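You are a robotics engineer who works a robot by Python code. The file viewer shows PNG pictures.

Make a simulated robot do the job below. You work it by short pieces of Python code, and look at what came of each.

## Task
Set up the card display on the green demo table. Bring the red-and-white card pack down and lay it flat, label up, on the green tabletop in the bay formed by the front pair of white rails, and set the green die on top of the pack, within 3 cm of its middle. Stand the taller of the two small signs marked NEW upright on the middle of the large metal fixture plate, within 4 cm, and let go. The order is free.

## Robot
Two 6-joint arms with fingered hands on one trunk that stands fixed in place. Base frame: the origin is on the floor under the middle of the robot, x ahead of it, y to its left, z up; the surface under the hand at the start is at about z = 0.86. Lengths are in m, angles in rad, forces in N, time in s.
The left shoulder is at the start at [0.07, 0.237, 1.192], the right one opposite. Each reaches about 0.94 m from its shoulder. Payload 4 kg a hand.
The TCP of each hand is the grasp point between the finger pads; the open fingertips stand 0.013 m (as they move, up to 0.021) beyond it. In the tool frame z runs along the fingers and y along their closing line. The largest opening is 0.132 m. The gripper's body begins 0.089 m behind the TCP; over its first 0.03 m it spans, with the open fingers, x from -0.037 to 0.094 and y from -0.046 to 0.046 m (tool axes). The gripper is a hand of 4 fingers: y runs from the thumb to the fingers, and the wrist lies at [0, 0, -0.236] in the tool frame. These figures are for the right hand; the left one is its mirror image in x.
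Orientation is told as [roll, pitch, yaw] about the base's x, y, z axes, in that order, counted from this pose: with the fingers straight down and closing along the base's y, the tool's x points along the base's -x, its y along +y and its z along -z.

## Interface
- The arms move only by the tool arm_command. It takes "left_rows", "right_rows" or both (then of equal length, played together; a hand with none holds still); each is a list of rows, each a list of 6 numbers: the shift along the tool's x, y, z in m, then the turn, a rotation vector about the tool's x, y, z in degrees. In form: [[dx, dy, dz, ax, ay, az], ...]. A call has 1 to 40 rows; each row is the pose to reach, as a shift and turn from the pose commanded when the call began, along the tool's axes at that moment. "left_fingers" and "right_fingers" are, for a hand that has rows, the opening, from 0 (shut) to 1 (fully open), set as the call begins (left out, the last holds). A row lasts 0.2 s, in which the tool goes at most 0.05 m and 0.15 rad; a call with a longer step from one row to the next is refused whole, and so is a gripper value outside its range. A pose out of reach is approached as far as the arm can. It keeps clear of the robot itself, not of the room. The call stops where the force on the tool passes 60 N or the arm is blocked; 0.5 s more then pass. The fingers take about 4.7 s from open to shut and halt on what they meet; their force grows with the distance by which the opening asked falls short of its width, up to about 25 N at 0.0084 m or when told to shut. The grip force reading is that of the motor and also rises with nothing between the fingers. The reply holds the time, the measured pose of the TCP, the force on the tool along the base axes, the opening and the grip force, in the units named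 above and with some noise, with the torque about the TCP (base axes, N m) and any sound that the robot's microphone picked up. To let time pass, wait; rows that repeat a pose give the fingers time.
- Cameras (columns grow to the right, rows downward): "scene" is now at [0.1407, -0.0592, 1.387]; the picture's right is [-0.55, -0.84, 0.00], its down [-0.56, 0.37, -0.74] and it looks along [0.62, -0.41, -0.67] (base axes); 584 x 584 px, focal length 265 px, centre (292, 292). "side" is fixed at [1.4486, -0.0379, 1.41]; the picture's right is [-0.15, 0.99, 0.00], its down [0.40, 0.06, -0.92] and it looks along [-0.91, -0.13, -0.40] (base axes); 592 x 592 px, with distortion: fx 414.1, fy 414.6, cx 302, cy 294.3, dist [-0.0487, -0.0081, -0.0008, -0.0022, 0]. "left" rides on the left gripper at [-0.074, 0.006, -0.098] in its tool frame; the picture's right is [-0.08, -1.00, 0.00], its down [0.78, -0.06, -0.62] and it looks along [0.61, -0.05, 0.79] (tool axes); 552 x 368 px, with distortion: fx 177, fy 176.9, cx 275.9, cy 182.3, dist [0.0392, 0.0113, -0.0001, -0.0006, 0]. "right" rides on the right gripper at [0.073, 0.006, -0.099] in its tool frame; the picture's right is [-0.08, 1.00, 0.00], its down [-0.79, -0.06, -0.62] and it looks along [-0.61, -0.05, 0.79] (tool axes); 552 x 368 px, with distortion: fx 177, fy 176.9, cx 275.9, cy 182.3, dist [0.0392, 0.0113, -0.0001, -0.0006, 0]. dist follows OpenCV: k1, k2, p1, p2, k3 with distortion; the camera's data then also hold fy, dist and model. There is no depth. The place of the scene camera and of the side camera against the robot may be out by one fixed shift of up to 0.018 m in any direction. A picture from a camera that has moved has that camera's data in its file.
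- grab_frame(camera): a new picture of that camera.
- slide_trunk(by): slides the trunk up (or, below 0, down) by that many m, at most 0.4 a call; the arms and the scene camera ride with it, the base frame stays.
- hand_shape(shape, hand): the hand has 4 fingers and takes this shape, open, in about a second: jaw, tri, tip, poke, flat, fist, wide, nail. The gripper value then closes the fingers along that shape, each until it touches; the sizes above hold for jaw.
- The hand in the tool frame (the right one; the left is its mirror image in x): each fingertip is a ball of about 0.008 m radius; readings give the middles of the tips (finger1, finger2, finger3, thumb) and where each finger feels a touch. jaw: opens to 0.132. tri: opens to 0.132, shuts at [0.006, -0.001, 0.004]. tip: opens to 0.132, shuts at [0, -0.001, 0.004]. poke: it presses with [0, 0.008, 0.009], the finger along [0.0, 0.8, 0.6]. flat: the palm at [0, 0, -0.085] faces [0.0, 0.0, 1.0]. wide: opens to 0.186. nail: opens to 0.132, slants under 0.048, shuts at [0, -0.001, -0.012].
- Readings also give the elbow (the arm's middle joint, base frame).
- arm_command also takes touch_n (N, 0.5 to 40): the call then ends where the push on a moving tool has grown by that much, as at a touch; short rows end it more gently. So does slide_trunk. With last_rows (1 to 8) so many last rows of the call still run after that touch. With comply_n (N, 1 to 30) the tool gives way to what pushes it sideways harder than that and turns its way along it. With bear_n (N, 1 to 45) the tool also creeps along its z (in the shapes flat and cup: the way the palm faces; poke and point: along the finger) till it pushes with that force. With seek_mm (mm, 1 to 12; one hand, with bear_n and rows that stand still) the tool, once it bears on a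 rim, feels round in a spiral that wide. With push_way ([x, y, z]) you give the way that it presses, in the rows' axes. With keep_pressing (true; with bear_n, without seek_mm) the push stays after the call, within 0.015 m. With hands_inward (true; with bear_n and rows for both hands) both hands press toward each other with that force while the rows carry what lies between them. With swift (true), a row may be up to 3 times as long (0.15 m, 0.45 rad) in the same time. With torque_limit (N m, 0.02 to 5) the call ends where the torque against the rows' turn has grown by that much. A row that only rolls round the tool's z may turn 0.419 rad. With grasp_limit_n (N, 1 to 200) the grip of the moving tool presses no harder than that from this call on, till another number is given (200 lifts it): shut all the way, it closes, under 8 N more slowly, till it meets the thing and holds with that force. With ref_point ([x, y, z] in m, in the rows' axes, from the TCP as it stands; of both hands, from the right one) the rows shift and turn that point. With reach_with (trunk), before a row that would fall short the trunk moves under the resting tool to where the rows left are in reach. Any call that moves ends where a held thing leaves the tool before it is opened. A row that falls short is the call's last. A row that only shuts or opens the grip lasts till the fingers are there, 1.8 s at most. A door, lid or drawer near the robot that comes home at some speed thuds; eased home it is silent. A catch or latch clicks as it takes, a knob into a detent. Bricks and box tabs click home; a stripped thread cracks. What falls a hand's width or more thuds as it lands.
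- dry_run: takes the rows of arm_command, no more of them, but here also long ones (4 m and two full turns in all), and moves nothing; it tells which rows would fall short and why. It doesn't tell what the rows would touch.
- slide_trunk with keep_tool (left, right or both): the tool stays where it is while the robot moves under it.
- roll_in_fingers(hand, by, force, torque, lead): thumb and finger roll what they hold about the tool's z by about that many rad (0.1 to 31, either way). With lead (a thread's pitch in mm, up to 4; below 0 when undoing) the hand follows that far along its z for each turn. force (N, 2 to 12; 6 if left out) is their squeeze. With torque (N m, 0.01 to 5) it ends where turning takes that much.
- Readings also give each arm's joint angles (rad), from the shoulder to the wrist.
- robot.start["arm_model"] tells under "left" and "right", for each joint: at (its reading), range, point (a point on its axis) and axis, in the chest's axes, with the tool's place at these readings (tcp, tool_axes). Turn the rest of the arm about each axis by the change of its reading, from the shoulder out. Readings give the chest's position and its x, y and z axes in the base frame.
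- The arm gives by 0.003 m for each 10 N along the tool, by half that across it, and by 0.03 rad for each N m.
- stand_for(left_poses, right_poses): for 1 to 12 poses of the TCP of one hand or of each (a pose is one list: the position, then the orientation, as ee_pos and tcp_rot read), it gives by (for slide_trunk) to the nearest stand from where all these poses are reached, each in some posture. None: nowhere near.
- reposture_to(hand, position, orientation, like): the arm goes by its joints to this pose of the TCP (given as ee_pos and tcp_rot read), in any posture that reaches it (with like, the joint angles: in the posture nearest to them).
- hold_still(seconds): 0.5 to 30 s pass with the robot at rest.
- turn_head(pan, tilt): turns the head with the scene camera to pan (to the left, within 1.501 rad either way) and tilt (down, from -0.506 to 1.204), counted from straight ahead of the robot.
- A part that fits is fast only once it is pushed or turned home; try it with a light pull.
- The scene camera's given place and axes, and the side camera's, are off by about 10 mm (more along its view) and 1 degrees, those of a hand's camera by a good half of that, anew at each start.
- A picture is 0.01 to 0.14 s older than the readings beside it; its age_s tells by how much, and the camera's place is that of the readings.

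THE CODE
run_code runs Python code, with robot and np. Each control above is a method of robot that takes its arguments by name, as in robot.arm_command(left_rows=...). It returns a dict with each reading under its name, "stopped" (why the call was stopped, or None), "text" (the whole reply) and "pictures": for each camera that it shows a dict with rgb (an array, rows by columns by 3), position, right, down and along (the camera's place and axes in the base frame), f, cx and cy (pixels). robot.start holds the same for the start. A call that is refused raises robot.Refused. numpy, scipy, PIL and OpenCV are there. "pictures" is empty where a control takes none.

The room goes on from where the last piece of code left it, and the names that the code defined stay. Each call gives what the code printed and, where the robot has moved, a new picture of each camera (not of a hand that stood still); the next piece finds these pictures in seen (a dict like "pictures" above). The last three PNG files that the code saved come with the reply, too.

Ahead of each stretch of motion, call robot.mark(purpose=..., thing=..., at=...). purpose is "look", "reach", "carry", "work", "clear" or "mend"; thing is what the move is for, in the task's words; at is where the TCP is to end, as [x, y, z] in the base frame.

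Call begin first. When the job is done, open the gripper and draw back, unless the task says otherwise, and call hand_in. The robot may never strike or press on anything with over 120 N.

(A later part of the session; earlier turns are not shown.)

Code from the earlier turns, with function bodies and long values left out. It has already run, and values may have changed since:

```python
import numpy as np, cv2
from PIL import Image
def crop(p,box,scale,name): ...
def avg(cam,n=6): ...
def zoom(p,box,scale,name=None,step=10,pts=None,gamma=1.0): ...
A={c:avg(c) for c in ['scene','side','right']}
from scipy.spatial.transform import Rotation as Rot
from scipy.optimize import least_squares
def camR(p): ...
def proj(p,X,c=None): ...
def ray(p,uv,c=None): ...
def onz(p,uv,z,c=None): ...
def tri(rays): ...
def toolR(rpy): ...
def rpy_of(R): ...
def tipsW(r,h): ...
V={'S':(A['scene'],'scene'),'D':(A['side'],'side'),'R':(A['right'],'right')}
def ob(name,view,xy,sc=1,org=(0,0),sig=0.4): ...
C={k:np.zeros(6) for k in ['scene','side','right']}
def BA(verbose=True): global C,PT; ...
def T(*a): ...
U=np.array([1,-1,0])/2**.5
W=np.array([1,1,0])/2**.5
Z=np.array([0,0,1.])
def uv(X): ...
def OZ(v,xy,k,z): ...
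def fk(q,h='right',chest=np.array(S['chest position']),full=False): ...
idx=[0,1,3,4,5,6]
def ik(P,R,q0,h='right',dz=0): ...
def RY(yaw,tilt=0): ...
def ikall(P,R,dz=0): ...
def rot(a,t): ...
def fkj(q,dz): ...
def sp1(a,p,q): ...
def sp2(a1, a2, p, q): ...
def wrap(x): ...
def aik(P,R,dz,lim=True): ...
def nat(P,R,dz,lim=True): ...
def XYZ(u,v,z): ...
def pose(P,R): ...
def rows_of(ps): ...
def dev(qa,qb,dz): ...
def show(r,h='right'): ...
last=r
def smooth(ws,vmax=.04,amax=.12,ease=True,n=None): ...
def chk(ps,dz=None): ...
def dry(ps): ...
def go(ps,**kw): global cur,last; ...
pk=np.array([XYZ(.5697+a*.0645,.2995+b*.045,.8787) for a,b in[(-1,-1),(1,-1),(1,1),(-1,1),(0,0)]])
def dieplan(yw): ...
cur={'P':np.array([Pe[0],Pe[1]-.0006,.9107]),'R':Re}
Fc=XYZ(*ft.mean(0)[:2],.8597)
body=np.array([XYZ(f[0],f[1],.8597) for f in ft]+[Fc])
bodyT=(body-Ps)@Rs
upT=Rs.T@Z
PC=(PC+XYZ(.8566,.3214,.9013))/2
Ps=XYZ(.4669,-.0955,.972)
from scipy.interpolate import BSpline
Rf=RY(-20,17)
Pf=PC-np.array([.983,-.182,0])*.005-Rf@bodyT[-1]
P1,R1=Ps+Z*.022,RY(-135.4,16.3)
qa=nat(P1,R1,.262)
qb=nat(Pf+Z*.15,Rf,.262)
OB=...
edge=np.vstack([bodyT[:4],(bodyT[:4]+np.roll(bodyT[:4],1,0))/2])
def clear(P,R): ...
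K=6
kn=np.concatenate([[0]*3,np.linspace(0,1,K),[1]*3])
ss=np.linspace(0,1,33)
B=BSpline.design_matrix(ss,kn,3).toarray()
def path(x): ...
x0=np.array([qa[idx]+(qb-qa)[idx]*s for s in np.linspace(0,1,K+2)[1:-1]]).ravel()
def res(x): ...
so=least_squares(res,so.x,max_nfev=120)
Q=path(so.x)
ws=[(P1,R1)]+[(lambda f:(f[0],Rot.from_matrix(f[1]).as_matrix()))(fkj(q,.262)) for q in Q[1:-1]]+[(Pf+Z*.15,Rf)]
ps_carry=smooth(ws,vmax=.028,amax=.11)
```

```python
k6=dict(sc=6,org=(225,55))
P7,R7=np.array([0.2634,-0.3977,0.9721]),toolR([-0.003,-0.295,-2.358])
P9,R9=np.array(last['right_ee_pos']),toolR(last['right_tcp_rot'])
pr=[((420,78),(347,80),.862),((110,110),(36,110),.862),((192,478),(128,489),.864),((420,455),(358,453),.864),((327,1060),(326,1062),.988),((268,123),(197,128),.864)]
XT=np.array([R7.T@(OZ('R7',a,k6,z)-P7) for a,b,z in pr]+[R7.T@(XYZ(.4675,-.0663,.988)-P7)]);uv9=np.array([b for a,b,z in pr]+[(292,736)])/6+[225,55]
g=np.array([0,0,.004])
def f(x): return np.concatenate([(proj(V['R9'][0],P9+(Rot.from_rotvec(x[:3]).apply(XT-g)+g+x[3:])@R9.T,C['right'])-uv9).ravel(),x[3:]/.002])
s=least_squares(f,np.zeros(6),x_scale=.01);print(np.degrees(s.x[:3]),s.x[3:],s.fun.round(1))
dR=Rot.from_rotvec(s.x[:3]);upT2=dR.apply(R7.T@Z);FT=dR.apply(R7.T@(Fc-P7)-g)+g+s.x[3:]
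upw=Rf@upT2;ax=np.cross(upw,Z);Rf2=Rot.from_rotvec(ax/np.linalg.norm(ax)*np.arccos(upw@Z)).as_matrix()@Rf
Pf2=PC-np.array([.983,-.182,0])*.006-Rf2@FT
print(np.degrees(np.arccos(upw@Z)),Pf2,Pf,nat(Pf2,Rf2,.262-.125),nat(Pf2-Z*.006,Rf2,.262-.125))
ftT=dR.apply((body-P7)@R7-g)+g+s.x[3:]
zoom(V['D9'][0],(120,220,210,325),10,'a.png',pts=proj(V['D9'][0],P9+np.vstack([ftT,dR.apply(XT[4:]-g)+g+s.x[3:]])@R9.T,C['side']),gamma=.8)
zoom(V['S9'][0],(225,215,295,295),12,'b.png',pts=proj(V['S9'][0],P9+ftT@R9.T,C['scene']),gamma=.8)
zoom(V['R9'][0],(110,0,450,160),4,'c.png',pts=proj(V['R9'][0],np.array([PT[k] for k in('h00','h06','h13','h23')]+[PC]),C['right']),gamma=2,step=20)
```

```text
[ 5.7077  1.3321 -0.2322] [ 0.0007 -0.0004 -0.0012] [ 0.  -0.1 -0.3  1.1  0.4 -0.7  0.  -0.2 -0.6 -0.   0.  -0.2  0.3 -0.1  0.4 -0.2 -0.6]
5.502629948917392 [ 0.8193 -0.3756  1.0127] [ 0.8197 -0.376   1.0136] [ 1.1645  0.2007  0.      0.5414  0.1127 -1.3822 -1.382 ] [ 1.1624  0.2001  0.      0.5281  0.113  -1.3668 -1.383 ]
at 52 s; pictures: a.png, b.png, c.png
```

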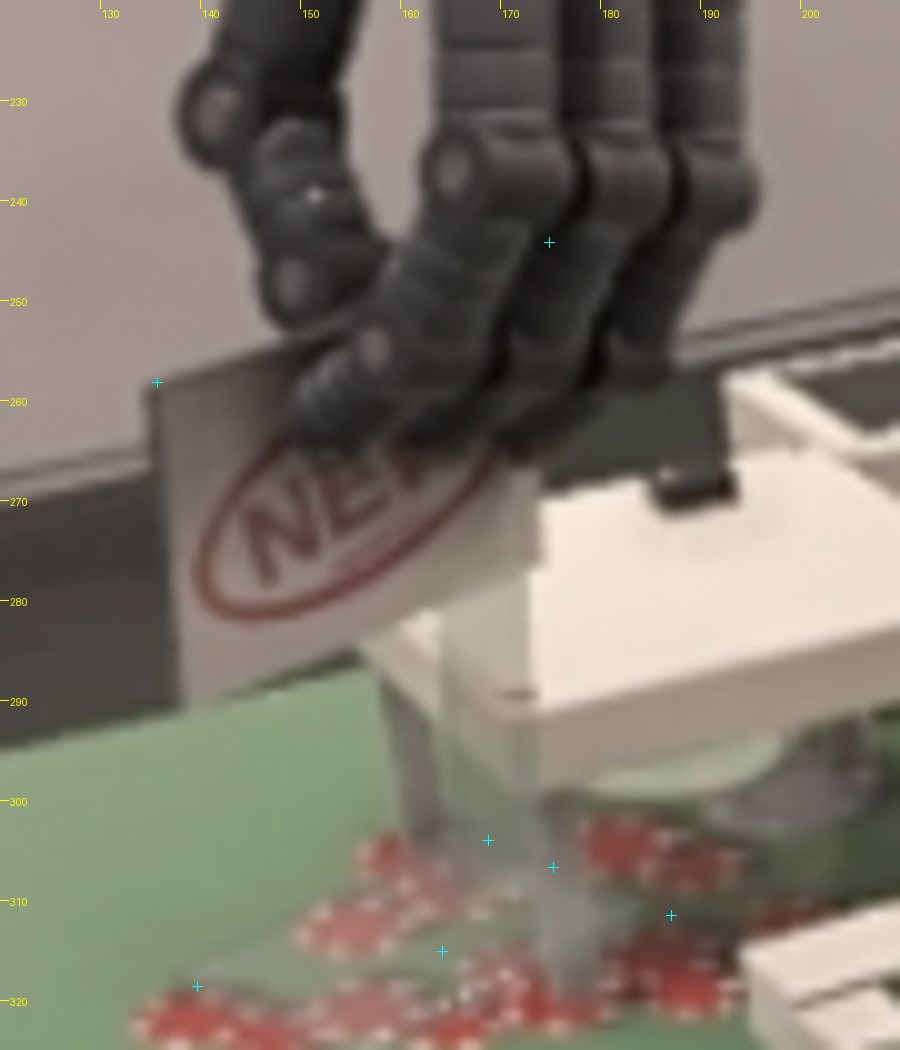

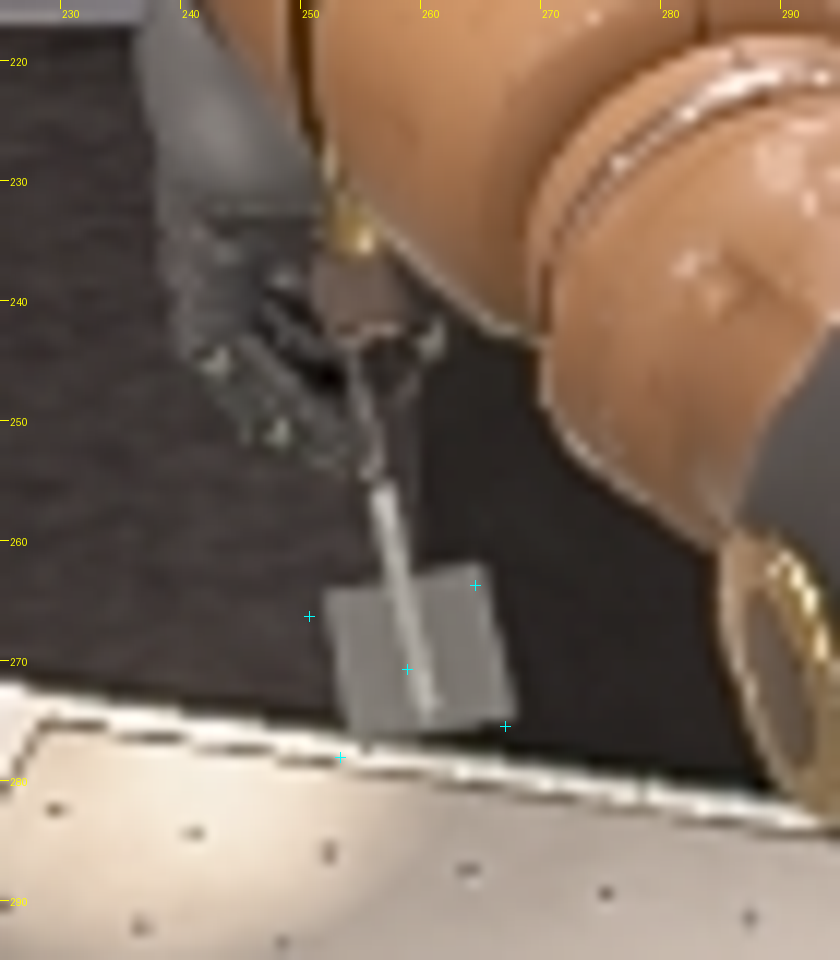

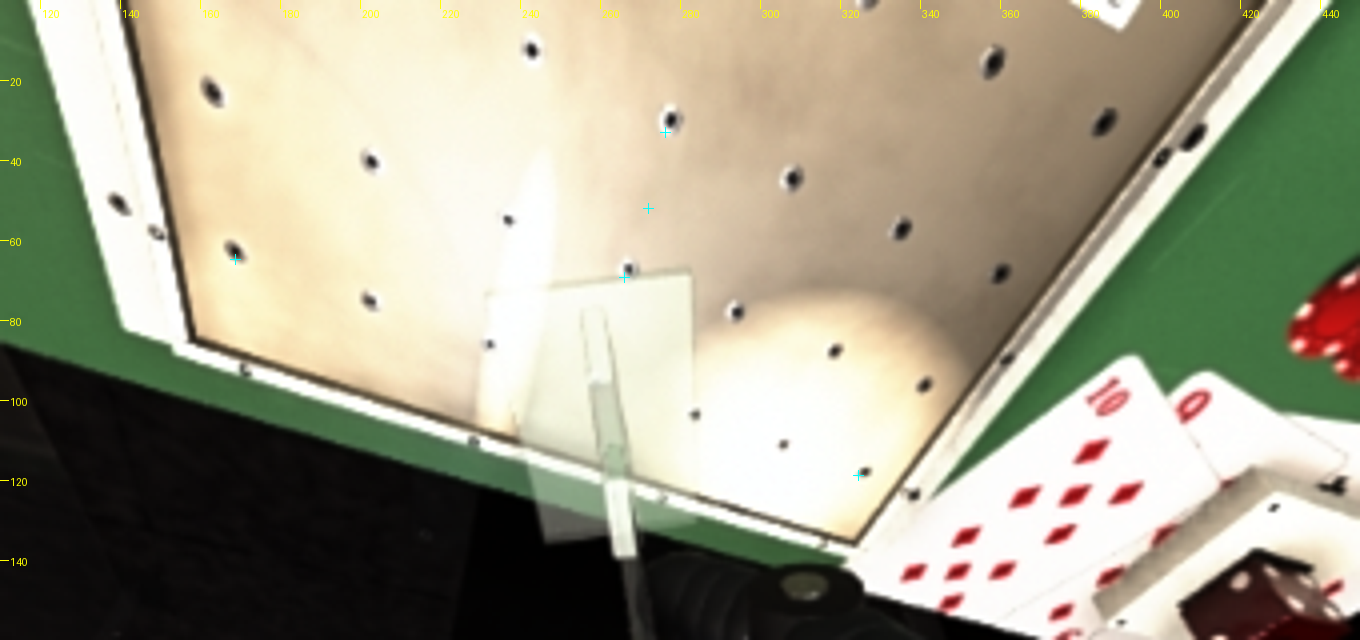

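```python
r=robot.slide_trunk(by=-0.115);last=r;show(r)
cur={'P':cur['P']-Z*.115,'R':cur['R']}
print(np.array(r['right_ee_pos'])-cur['P'])
if not r['stopped'] and np.linalg.norm(np.array(r['right_ee_pos'])-cur['P'])<.003:
    ps=smooth([(Pf2+Z*.008,Rf2)],vmax=.014,amax=.05);chk(ps);dry(ps+[(Pf2-Z*.005,Rf2)])
    r=go(ps)
    V['R10']=(avg('right',6),'right');V['D10']=(avg('side',6),'side')
    Pn,Rn=np.array(last['right_ee_pos']),toolR(last['right_tcp_rot'])
    zoom(V['D10'][0],(130,300,220,410),9,'a.png',pts=proj(V['D10'][0],np.vstack([Pn+ftT@Rn.T,PC]),C['side']))
    Image.fromarray(np.hstack([np.array(zoom(V[k][0],(215,45,315,245),6,gamma=1.5)) for k in('R9','R10')])).save('b.png')
```

```text
stopped: None | t 53.6
   right_ee_pos [0.82, -0.3762, 1.0485]
   right_tcp_rot [0.002, -0.298, -0.349]
   right_contact_force [-0.4, -0.4, 0.1]
   right_wrist_torque [0.02, 0.03, 0.01]
   right_gripper_width 0.0002
   right_grasp_force 11.8
   right_shape jaw
   right_fingertips [[0.0226, 0.006, 0.0054], [0.0004, 0.0056, 0.0045], [-0.0223, 0.0059, 0.005], [-0.0002, -0.0105, 0.0031]]
   right_touch [[0.0227, -0.0001, 0.0049], [0.0005, 0.0004, 0.0046], [-0.0232, 0.0004, 0.0049], [-0.0002, -0.0029, 0.0036]]
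   right_joint angles [1.26, 0.171, 0.0, 0.44, -0.003, -1.412, -1.379]
   right_elbow [0.4189, -0.2963, 1.2615]
   trunk travel left (down, up) [-0.821, 0.119]
   chest position [0.0001, 0.0001, 1.3385]
[ 0.0003 -0.0002 -0.0001]
4 rows; unreachable []
 min [ 1.1636  0.1754  0.      0.458   0.0146 -1.4074 -1.3824] 
 max [ 1.2427  0.2005  0.      0.5367  0.1128 -1.3766 -1.3774] 
 step [0.0341 0.0101 0.     0.0373 0.0393 0.0135 0.002 ]
every row is in reach
right fingertips at the last pose, as now bent (base frame): [[0.803, -0.362, 0.996], [0.823, -0.37, 1.003], [0.843, -0.378, 1.01], [0.817, -0.385, 1.003]]
err [ 0.0012 -0.0003  0.0002] [-0.0018  0.004  -0.0012] uv [0.846  0.3144 1.0209]
stopped: None | t 54.9
   right_ee_pos [0.8205, -0.3759, 1.0209]
   right_tcp_rot [0.095, -0.315, -0.379]
   right_contact_force [0.5, 0.7, -0.4]
   right_wrist_torque [0.0, 0.0, -0.01]
   right_gripper_width 0.0002
   right_grasp_force 11.9
   right_shape jaw
   right_fingertips [[0.0226, 0.006, 0.0054], [0.0004, 0.0056, 0.0045], [-0.0223, 0.0059, 0.005], [-0.0002, -0.0105, 0.0031]]
   right_touch [[0.0236, 0.0001, 0.0049], [0.0004, 0.0003, 0.0035], [-0.0225, 0.0004, 0.0054], [-0.0006, -0.003, 0.004]]
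   right_joint angles [1.171, 0.199, 0.0, 0.527, 0.108, -1.375, -1.382]
   right_elbow [0.4094, -0.3061, 1.2301]
   right joints allow a turn about the tool's z of [4.363, -1.571]
   trunk travel left (down, up) [-0.821, 0.119]
   chest position [0.0003, 0.0003, 1.3385]
tips uv [array([0.825 , 0.3124, 1.0093]), array([0.8444, 0.3202, 1.017 ]), array([0.8642, 0.3291, 1.0236]), array([0.8513, 0.3056, 1.0171])]
at 55 s; pictures: scene, right, left, side, a.png, b.png
```

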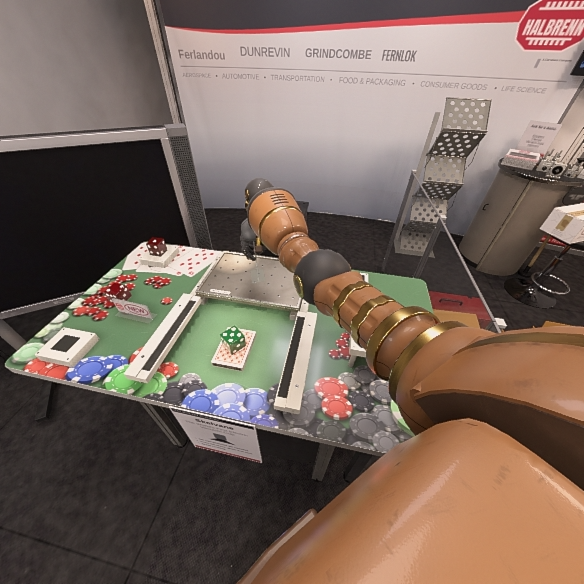

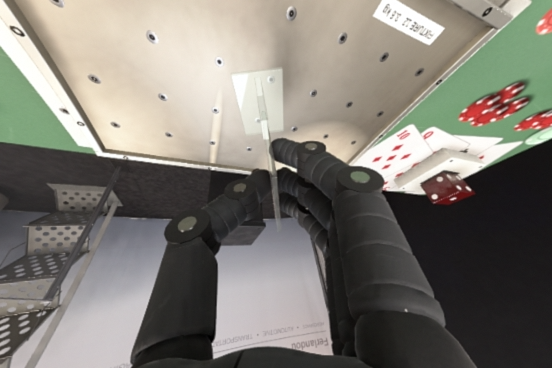

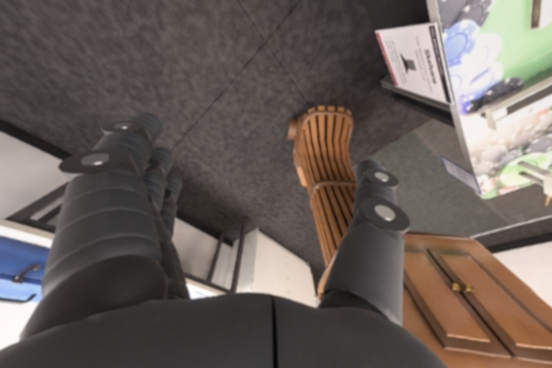

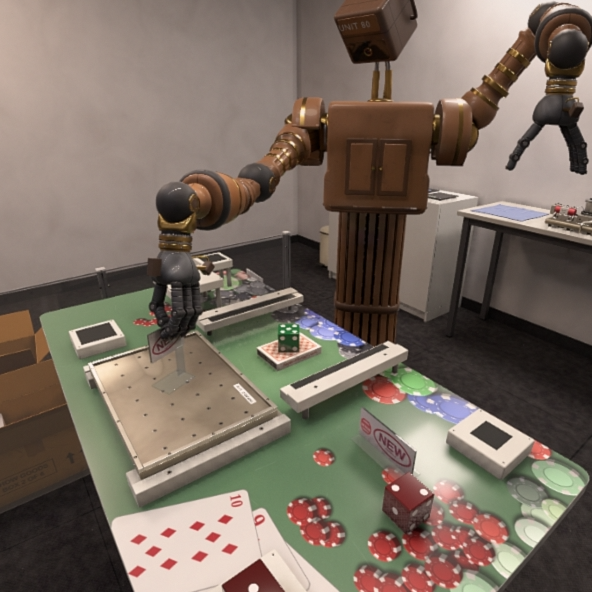

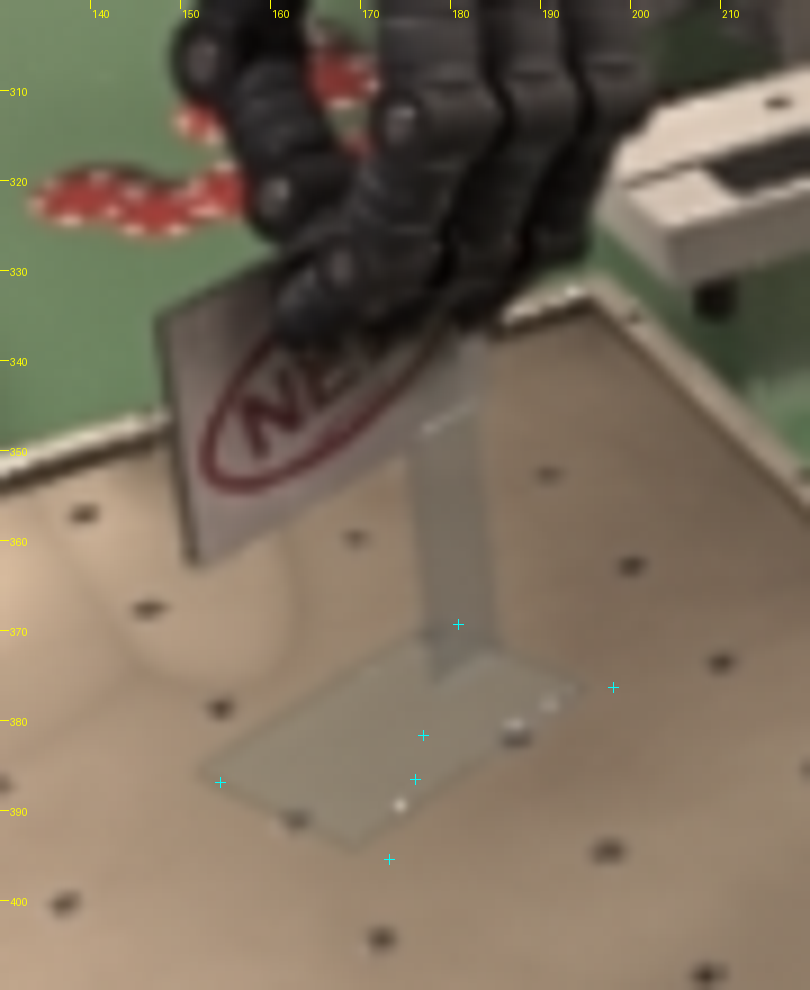

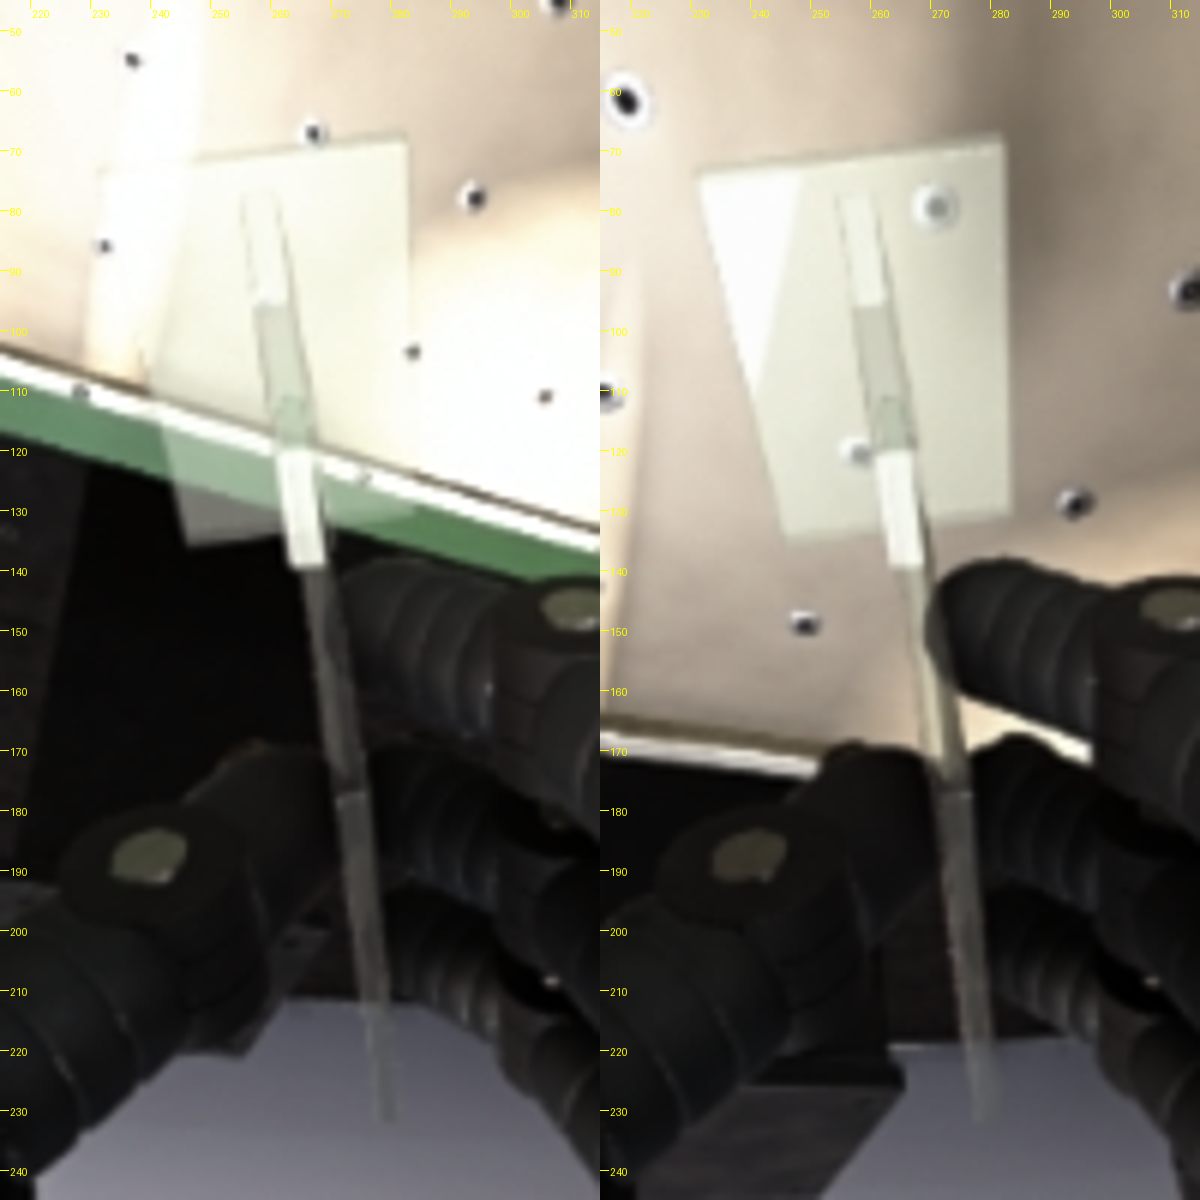

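```python
ps=[(Pf2+Z*z,Rf2) for z in (.005,.003,.0015,0,-.0015,-.003,-.0045,-.006)]
r=go(ps,touch_n=2.0)
V['R11']=(avg('right',6),'right')
Image.fromarray(np.hstack([np.array(zoom(V[k][0],(215,45,315,245),6,gamma=1.5)) for k in('R10','R11')])).save('b.png')
```

```text
err [ 0.0002 -0.0015  0.0055] [-0.0018  0.0039 -0.0002] uv [0.8461 0.3128 1.0122]
stopped: stopped in row 6 (right hand): the force on the tool changed by as much as was asked; the commanded pose now lies on the row's line, as far along as the tool got | t 56.7
   right_ee_pos [0.8195, -0.3771, 1.0122]
   right_tcp_rot [0.095, -0.315, -0.378]
   right_contact_force [-0.3, 0.4, 0.5]
   right_wrist_torque [0.0, 0.0, 0.0]
   right_gripper_width 0.0002
   right_grasp_force 12.0
   right_shape jaw
   right_fingertips [[0.0226, 0.006, 0.0054], [0.0004, 0.0056, 0.0045], [-0.0223, 0.0059, 0.005], [-0.0002, -0.0105, 0.0031]]
   right_touch [[0.0229, -0.0003, 0.0034], [0.0002, -0.0001, 0.0041], [-0.0221, 0.0001, 0.0045], [-0.0007, -0.0025, 0.0042]]
   right_joint angles [1.169, 0.199, 0.0, 0.504, 0.108, -1.354, -1.386]
   right_elbow [0.4094, -0.3061, 1.2301]
   right joints allow a turn about the tool's z of [4.363, -1.571]
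   trunk travel left (down, up) [-0.821, 0.119]
   chest position [0.0002, 0.0004, 1.3384]
   stopped in row 6 (right hand) the force on the tool changed by as much as was asked; the commanded pose now lies on the row's line, as far along as the tool got
tips uv [array([0.8252, 0.3109, 1.0006]), array([0.8445, 0.3187, 1.0083]), array([0.8643, 0.3276, 1.0149]), array([0.8515, 0.3041, 1.0084])]
at 57 s; pictures: scene, right, side, b.png
```

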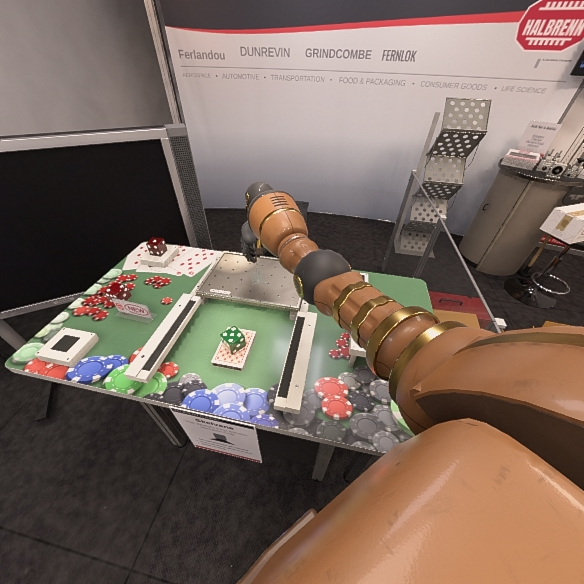

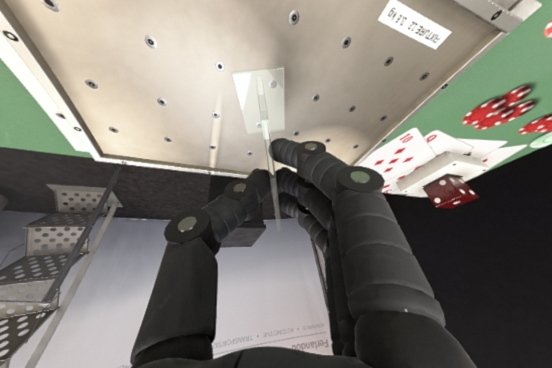

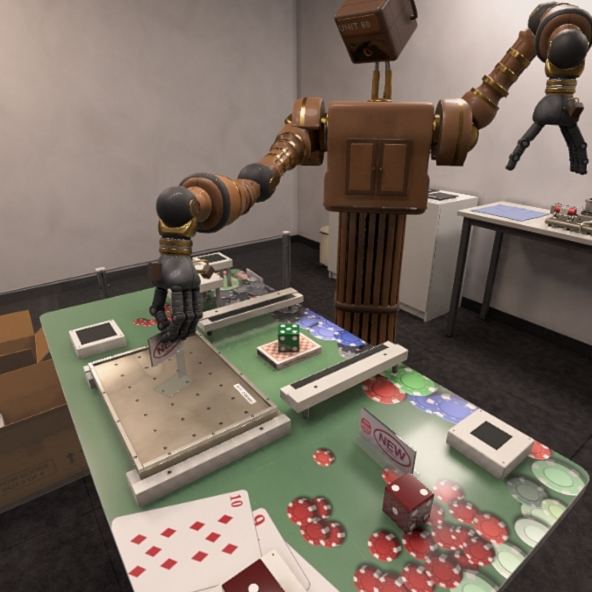

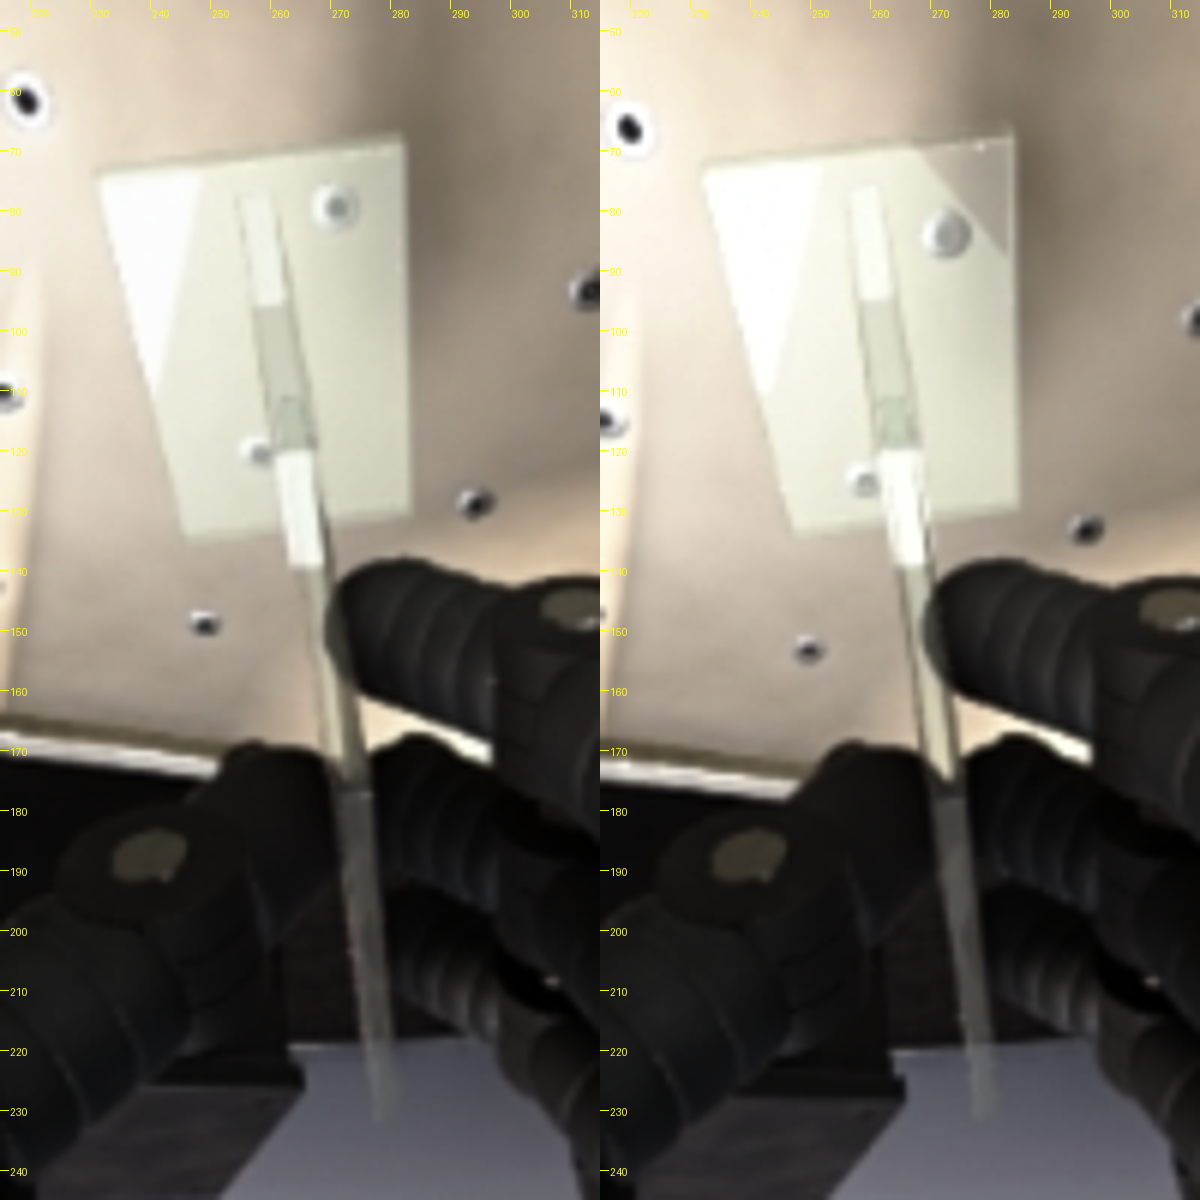

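```python
hd=np.array([np.cos(np.radians(-20)),np.sin(np.radians(-20)),0])
Pc=cur['P'].copy();Rc=cur['R'];Pend=Pc+Z*.14-hd*.12
robot.mark(purpose='clear',thing='taller sign marked NEW',at=[float(x) for x in Pend])
r=go([(Pc,Rc)]*4,right_fingers=0.26)
ps=smooth([(Pc+Z*.06-hd*.012,Rc),(Pend,Rc)],vmax=.03);chk(ps)
d=robot.dry_run(right_rows=rows_of(ps))['text'];print(d)
if r['right_gripper_width']>.028 and 'right_touch' not in r and d.startswith('every row'):
    r=go(ps,right_fingers=0.7)
```

```text
err [-0.001   0.0001  0.0011] [-0.0009  0.0004  0.0007] uv [0.8453 0.3122 1.0133]
stopped: None | t 58.6
   right_ee_pos [0.8185, -0.377, 1.0133]
   right_tcp_rot [0.094, -0.315, -0.377]
   right_contact_force [0.0, -0.6, 0.3]
   right_mean force [0.14, -0.16, 0.35]
   right_wrist_torque [-0.03, -0.03, -0.02]
   right_gripper_width 0.0341
   right_grasp_force 0.0
   right_shape jaw
   right_fingertips [[0.0224, 0.0247, 0.0049], [0.0, 0.0251, 0.0051], [-0.0226, 0.0254, 0.0064], [0.0007, -0.0268, 0.0026]]
   right_joint angles [1.162, 0.199, 0.0, 0.52, 0.11, -1.361, -1.384]
   right_elbow [0.4021, -0.309, 1.2263]
   right joints allow a turn about the tool's z of [4.363, -1.571]
   trunk travel left (down, up) [-0.821, 0.119]
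   chest position [0.0003, 0.0002, 1.3384]
tips uv [array([0.8166, 0.327 , 1.0039]), array([0.836 , 0.3359, 1.0107]), array([0.8559, 0.345 , 1.0165]), array([0.8567, 0.2883, 1.0082])]
9 rows; unreachable []
 min [ 0.9286  0.2015  0.      0.525   0.11   -2.0354 -1.3845] 
 max [ 1.1715  0.2151  0.      1.4324  0.1694 -1.3765 -1.2579] 
 step [0.0468 0.0029 0.     0.1538 0.0124 0.1088 0.0246]
right hand would fall short: row 9 (row 9: joint 5 at its end (1 is at the shoulder); short by 0.009 m and 0.0 rad; the last pose is in reach with the trunk moved by 0.05 m; with reach_with the robot looks for a place from which the rows are in reach)
right fingertips at the last pose, as now bent (base frame): [[0.696, -0.303, 1.142], [0.716, -0.311, 1.149], [0.736, -0.319, 1.156], [0.698, -0.36, 1.147]]
at 59 s; pictures: scene, right, side
```

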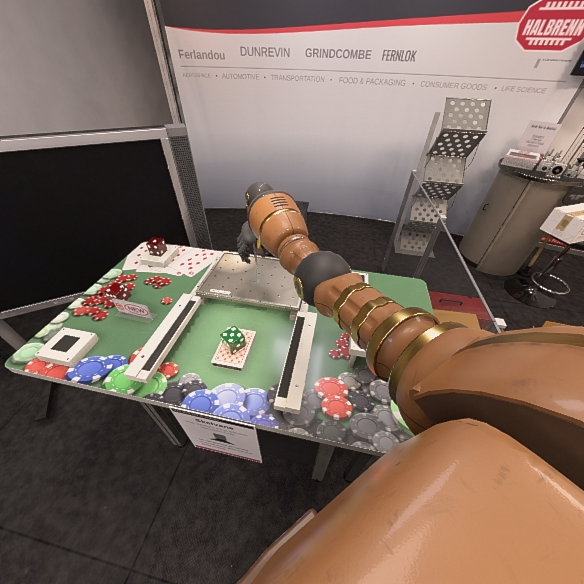

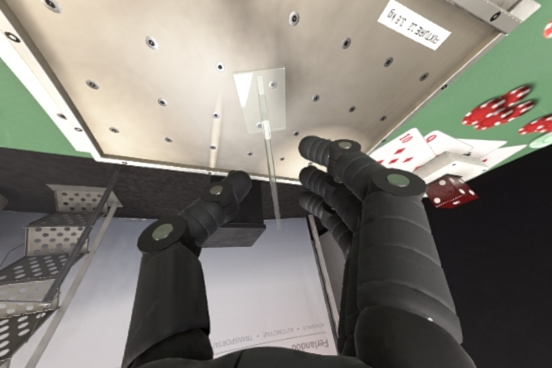

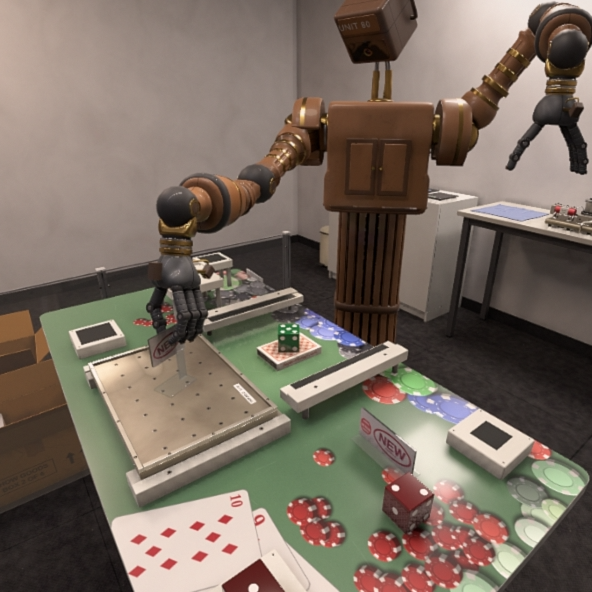

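```python
ps=smooth([(Pc+Z*.06-hd*.012,Rc),(Pend,toolR([.094,-.52,-.377]))],vmax=.03);chk(ps)
d=robot.dry_run(right_rows=rows_of(ps))['text'];print(d)
if d.startswith('every row'):
    r=go(ps,right_fingers=0.75)
    V['DF']=(avg('side'),'side');V['SF']=(avg('scene'),'scene');V['RF']=(avg('right'),'right')
    zoom(V['DF'][0],(60,235,350,485),5,'a.png',pts=proj(V['DF'][0],np.vstack([PC,pk,pk[-1]+Z*.05]),C['side']),step=20)
    zoom(V['SF'][0],(180,230,330,385),7,'b.png',pts=proj(V['SF'][0],np.vstack([PC,pk,pk[-1]+Z*.05]),C['scene']))
    Image.fromarray(np.vstack([A['side']['rgb'][230:],V['DF'][0]['rgb'][230:]])).resize((1184,1448),Image.BICUBIC).save('c.png')
```

```text
9 rows; unreachable []
 min [ 0.801   0.2015  0.      0.525   0.11   -1.9113 -1.3845] 
 max [ 1.1715  0.2136  0.      1.6317  0.1221 -1.3765 -1.2643] 
 step [0.0754 0.0033 0.     0.2144 0.004  0.0998 0.0224]
every row is in reach
right fingertips at the last pose, as now bent (base frame): [[0.698, -0.304, 1.138], [0.716, -0.311, 1.15], [0.735, -0.319, 1.16], [0.699, -0.36, 1.147]]
err [-0.0014  0.0015  0.0006] [ 0.0022 -0.0062 -0.0005] uv [0.7353 0.2621 1.1528]
stopped: None | t 60.8
   right_ee_pos [0.7053, -0.3346, 1.1528]
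   right_tcp_rot [0.099, -0.525, -0.38]
   right_contact_force [-0.2, 0.8, 0.3]
   right_wrist_torque [-0.01, 0.02, 0.0]
   right_gripper_width 0.0979
   right_grasp_force 0.1
   right_shape jaw
   right_fingertips [[0.0227, 0.0574, 0.0062], [-0.0006, 0.0565, 0.0054], [-0.0232, 0.0572, 0.0045], [0.0003, -0.0591, 0.0037]]
   right_joint angles [0.796, 0.209, 0.0, 1.644, 0.113, -1.913, -1.26]
   right_elbow [0.342, -0.3115, 1.1156]
   right joints allow a turn about the tool's z of [4.189, -1.745]
   trunk travel left (down, up) [-0.821, 0.119]
   chest position [0.0002, 0.0003, 1.3385]
tips uv [array([0.6947, 0.3075, 1.141 ]), array([0.7133, 0.3144, 1.1533]), array([0.7306, 0.3225, 1.1654]), array([0.7625, 0.2102, 1.1444])]
at 61 s; pictures: scene, right, side, a.png, b.png, c.png
```

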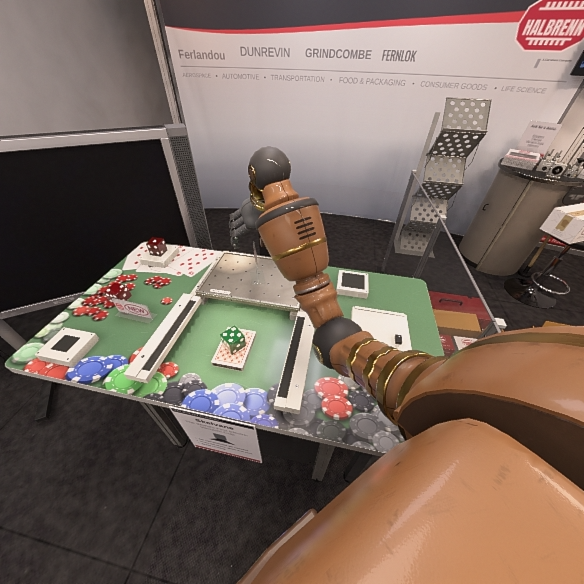

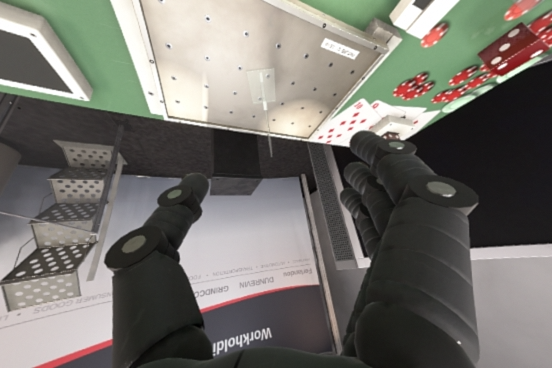

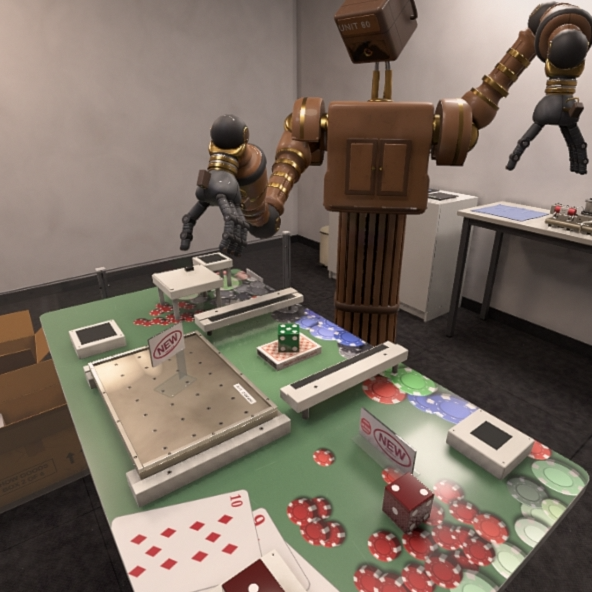

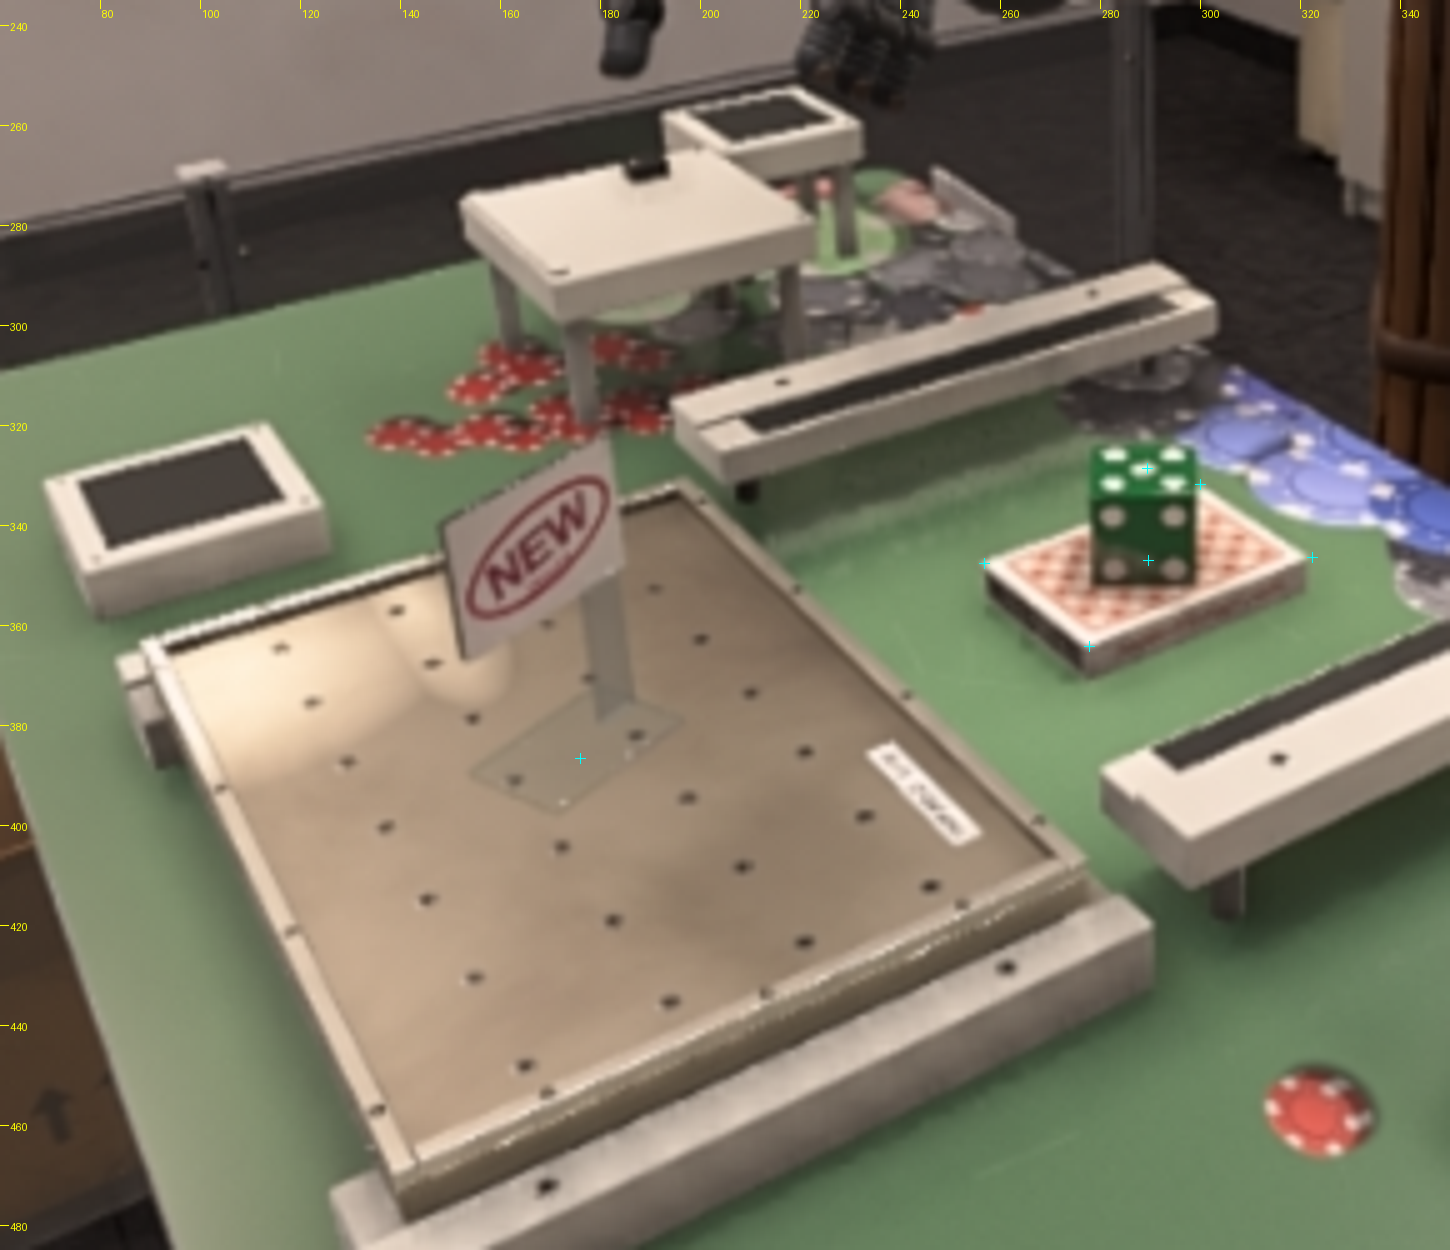

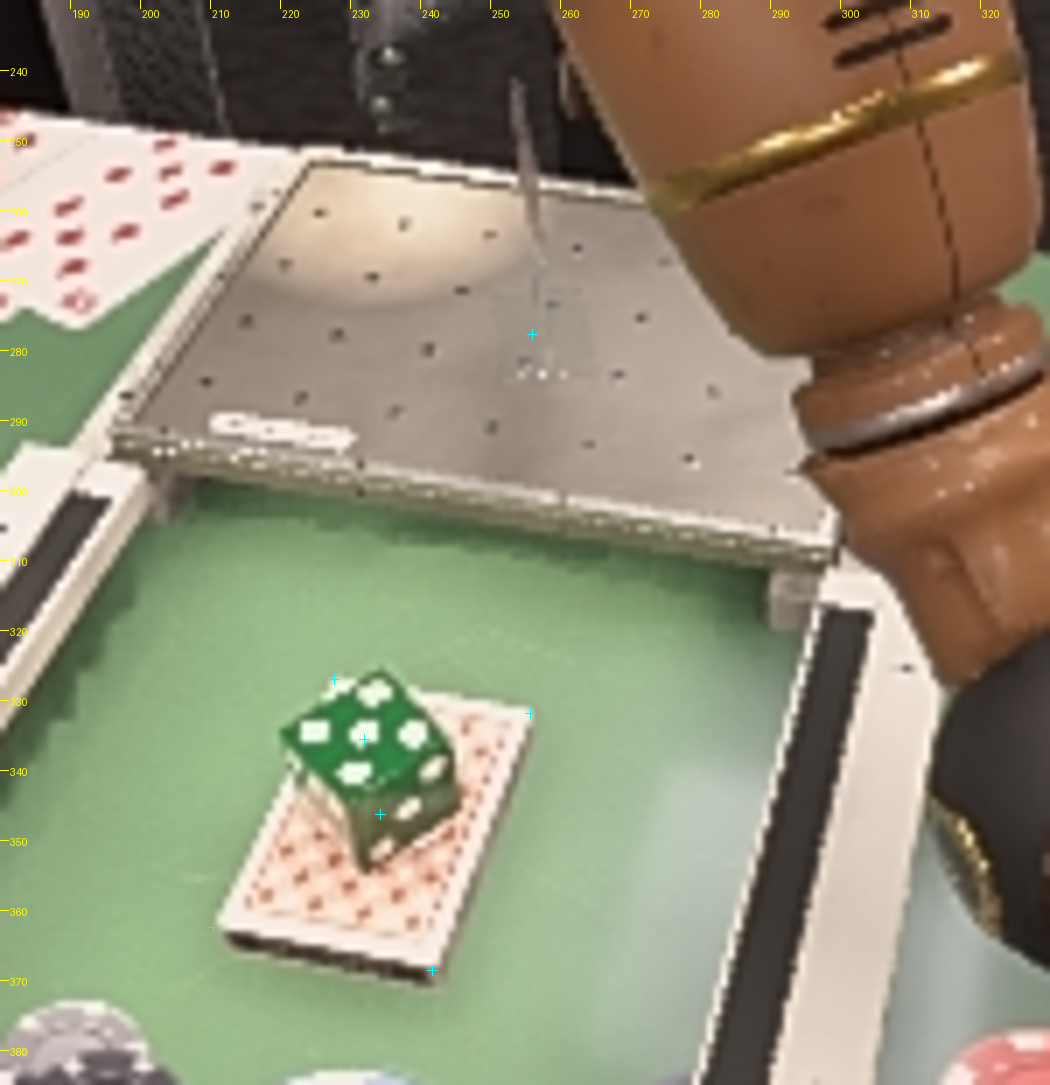

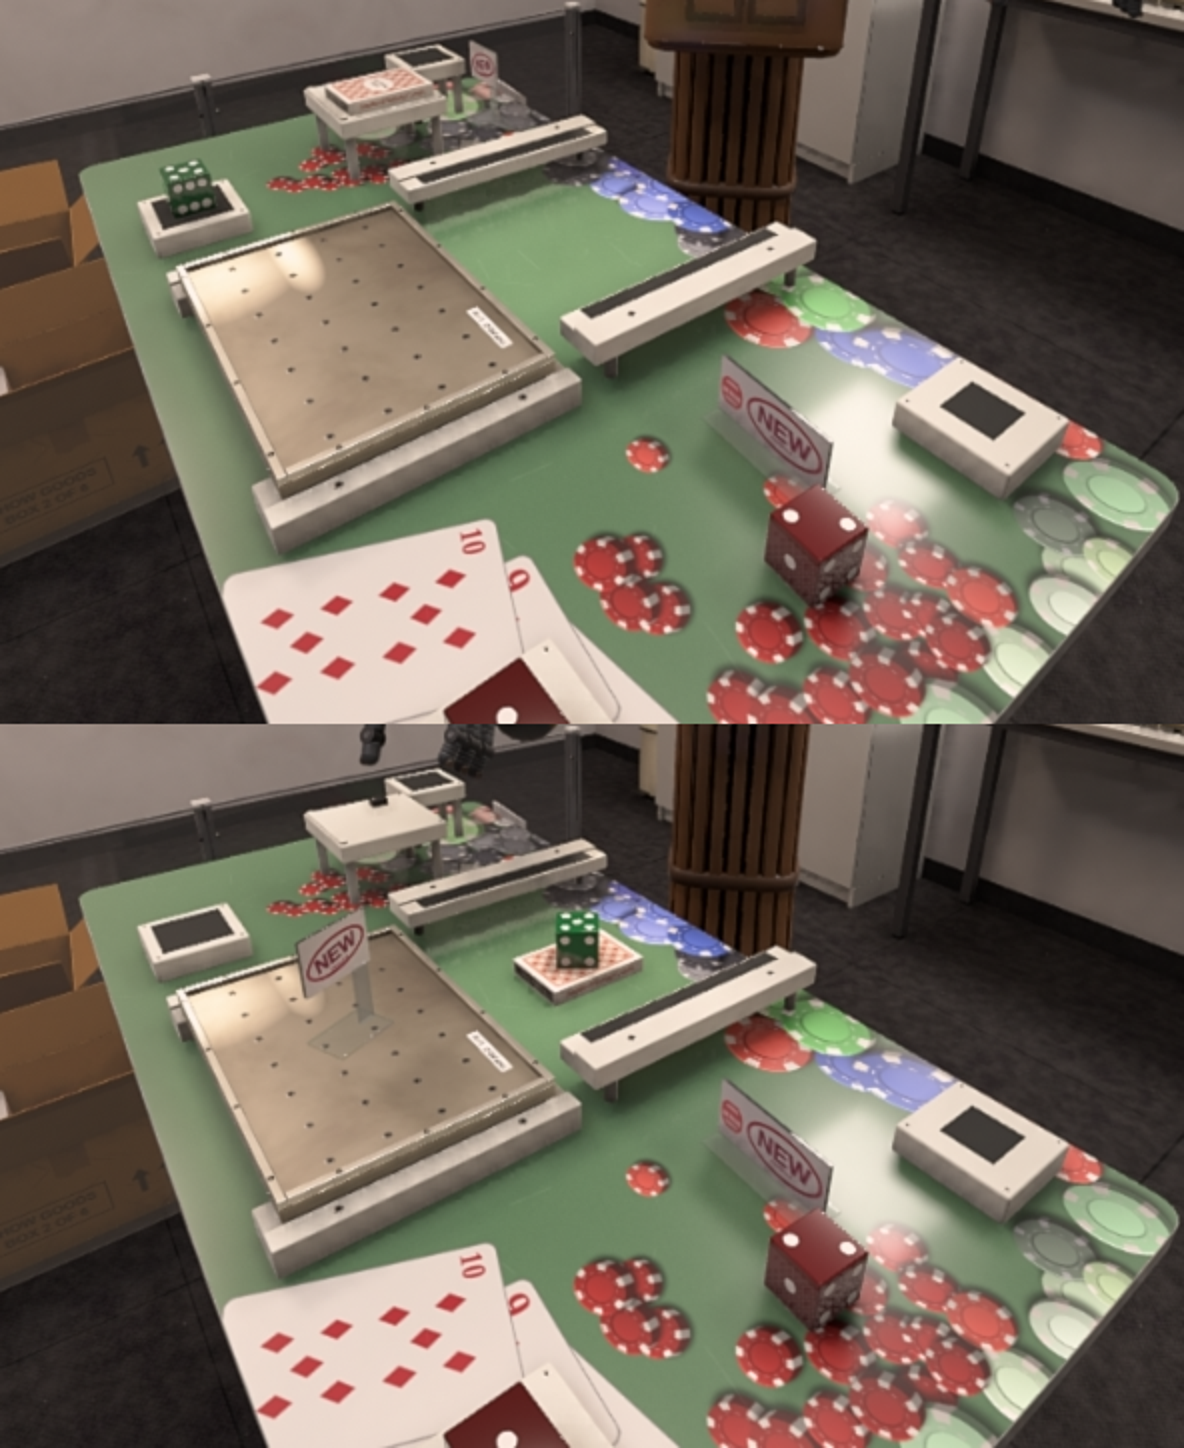

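Request:
hand_in()

```text
Handed in.
```

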